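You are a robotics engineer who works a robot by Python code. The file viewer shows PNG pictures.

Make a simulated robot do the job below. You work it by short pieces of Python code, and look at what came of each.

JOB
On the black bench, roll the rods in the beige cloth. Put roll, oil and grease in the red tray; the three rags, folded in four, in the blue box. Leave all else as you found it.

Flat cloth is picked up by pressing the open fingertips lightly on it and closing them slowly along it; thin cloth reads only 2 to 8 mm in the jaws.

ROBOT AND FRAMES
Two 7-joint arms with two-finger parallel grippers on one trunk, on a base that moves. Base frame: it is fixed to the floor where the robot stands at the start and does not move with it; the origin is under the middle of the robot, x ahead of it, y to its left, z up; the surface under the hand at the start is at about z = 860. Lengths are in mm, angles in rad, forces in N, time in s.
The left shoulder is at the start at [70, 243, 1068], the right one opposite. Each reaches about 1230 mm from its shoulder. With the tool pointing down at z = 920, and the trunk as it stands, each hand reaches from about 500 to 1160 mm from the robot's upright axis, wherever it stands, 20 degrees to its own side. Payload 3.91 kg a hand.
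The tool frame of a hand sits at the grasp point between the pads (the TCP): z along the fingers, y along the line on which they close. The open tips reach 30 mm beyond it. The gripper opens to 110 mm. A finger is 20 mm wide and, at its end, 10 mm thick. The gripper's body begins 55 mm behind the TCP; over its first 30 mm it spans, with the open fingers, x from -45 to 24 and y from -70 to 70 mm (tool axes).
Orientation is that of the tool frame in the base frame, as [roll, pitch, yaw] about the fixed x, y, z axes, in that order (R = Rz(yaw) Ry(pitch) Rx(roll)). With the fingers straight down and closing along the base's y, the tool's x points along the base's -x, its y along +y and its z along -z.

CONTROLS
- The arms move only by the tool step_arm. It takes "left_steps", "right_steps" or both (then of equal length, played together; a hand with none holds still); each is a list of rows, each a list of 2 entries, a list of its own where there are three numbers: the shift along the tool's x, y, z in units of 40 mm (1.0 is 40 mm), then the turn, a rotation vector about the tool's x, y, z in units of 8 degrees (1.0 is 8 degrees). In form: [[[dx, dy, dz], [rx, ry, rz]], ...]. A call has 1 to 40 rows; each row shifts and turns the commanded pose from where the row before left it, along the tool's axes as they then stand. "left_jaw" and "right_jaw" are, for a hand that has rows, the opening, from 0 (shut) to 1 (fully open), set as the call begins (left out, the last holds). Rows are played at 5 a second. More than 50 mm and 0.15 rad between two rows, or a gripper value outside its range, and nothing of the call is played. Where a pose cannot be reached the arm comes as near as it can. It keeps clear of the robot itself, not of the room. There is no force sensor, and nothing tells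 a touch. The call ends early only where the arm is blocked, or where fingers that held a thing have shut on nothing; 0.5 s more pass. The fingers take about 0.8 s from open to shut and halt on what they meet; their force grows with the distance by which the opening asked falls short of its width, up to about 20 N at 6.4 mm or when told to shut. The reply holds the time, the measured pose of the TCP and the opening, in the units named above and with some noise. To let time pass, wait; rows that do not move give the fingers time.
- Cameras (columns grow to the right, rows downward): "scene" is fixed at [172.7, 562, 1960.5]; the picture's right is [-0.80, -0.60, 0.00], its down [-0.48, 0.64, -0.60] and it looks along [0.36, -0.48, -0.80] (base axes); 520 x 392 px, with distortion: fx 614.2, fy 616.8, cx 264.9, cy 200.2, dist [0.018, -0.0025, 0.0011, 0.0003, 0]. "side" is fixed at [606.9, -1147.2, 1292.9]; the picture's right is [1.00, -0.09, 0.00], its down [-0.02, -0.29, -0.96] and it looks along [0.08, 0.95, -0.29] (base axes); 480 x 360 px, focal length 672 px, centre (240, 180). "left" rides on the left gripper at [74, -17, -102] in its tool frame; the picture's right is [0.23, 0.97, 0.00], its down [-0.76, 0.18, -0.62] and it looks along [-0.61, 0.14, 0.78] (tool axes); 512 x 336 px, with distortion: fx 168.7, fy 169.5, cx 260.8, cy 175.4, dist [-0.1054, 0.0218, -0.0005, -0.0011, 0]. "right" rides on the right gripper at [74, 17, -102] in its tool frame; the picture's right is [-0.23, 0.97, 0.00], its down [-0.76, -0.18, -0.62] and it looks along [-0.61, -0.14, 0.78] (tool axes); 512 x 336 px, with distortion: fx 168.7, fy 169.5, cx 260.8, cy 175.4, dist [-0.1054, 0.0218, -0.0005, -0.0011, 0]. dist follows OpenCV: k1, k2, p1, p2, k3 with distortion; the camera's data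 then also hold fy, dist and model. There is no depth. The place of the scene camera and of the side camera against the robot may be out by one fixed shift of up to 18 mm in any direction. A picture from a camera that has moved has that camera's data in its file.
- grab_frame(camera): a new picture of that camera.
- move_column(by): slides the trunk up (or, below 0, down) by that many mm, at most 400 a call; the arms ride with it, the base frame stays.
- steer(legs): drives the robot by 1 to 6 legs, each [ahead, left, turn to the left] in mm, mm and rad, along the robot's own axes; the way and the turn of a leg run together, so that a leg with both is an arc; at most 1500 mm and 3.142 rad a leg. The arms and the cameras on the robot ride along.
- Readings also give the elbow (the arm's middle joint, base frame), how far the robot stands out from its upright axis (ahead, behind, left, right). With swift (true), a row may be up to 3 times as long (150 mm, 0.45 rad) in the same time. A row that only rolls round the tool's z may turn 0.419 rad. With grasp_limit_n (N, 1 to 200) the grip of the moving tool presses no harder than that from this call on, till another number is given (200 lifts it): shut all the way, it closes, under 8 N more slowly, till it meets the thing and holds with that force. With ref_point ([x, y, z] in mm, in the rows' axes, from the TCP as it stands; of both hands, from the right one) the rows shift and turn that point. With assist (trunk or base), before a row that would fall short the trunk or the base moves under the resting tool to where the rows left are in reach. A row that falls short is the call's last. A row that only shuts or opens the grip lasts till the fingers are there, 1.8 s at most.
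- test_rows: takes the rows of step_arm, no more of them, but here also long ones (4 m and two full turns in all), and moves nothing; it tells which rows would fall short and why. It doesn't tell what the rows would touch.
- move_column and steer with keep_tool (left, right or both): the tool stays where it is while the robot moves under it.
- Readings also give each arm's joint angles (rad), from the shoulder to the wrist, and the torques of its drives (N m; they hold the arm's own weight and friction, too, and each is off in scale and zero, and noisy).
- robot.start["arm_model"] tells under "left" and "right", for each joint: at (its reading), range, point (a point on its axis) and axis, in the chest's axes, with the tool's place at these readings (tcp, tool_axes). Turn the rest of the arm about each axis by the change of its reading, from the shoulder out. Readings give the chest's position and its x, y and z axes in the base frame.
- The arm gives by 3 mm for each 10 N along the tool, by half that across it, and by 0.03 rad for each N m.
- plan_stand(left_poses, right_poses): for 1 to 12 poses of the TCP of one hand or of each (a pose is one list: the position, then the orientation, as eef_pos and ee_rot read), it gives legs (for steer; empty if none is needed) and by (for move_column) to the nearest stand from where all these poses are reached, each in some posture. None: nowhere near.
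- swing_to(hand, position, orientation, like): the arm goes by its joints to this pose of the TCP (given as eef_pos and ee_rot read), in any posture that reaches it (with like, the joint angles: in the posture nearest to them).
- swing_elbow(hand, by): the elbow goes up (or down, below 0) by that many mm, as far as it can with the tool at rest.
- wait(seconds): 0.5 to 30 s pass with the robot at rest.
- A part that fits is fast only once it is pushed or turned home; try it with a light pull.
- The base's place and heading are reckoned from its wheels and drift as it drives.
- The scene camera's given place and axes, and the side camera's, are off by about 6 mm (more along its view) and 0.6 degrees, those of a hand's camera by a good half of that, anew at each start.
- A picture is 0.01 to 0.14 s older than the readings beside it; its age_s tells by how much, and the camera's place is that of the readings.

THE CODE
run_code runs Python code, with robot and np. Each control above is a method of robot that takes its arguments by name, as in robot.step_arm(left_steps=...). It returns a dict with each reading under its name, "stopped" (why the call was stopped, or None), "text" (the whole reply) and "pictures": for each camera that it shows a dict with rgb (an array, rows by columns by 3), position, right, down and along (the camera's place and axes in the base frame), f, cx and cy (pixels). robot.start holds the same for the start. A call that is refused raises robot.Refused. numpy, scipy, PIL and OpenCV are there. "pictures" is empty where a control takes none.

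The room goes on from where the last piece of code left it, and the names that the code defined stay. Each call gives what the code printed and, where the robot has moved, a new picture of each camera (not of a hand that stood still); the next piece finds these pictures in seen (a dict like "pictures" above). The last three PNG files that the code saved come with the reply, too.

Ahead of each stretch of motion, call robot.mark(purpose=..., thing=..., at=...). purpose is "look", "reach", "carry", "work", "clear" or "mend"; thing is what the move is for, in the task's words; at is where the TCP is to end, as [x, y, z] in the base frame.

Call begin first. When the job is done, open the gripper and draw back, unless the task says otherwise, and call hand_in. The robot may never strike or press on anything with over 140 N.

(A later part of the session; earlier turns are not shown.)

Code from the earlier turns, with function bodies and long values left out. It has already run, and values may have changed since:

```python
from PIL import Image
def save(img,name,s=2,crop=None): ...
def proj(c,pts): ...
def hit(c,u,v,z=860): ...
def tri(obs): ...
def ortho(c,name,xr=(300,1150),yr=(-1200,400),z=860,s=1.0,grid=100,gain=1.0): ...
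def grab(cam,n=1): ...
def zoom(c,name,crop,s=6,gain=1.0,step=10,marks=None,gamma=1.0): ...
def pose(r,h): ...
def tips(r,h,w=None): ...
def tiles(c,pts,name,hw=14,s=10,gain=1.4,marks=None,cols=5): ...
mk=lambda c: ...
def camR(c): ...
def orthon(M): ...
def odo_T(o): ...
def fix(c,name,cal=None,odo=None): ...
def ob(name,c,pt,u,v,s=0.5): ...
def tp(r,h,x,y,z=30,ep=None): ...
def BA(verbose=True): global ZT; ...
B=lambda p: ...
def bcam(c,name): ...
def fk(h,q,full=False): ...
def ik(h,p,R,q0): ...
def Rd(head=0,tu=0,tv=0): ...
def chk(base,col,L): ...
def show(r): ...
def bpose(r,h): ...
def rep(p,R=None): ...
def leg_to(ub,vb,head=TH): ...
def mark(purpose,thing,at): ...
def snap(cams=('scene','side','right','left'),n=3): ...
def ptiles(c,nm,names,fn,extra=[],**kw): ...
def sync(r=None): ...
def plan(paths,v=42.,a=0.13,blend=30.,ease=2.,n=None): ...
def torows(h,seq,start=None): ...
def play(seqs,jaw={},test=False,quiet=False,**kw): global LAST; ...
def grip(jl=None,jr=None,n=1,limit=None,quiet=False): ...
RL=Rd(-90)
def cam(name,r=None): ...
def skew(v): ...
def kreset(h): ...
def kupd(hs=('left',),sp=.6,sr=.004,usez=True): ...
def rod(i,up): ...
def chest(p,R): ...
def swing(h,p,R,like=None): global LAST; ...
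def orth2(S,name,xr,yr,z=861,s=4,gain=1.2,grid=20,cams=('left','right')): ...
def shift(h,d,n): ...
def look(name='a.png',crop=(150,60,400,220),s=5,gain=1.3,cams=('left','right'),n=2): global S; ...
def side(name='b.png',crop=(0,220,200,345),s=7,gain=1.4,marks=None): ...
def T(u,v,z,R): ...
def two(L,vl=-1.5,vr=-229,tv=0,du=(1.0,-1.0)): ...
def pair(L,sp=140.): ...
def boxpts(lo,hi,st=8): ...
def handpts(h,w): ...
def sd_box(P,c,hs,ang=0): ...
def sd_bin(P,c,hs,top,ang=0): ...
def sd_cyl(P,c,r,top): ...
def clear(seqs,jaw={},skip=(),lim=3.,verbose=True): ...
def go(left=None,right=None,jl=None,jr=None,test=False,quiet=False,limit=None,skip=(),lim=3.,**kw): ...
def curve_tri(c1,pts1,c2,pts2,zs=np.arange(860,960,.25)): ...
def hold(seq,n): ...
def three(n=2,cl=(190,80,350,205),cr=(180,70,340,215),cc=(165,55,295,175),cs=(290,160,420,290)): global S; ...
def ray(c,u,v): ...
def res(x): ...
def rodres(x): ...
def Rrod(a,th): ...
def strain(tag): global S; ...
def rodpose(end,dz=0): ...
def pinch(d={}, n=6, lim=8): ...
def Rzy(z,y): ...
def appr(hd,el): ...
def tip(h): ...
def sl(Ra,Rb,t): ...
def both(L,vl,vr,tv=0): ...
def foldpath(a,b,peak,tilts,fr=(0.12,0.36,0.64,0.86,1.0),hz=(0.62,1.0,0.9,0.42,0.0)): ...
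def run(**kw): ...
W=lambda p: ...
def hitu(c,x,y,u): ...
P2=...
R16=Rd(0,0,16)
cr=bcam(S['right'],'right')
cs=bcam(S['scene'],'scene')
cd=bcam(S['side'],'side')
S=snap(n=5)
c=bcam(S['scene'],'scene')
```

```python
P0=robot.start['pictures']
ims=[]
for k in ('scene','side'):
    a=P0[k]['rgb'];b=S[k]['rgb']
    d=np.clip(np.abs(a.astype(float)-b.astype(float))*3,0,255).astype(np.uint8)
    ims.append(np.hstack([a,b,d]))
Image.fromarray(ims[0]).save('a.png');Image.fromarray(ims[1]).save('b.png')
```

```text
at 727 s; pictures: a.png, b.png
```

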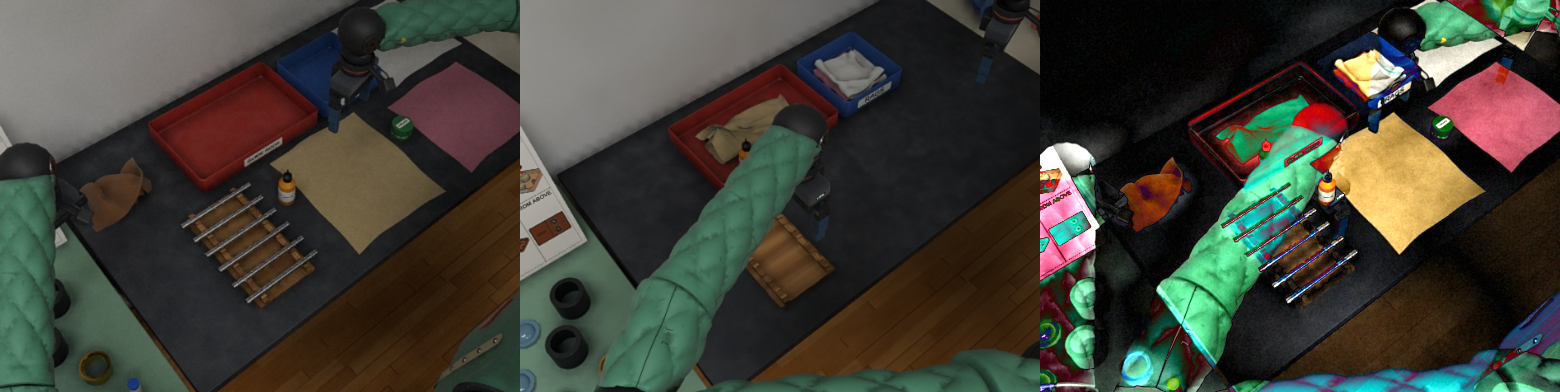

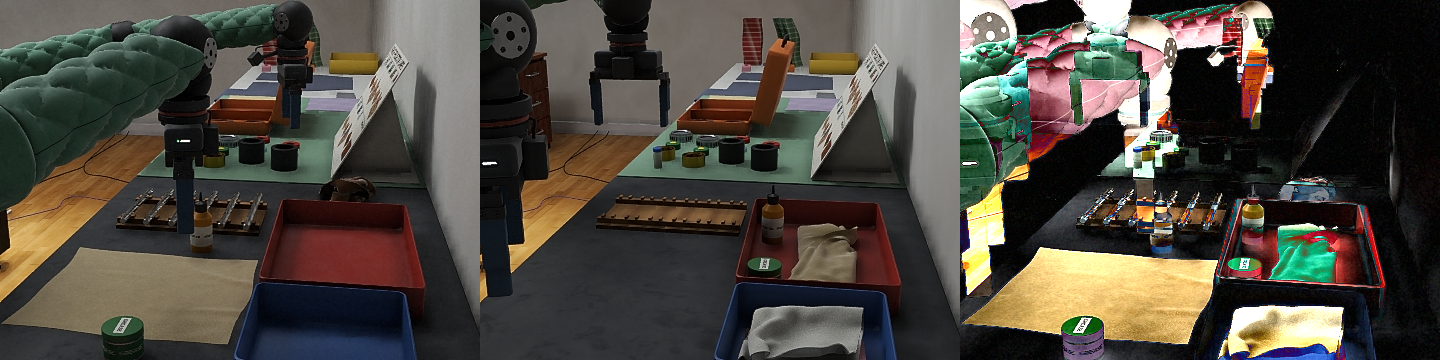

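Request:
hand_in()

```text
Handed in.
```

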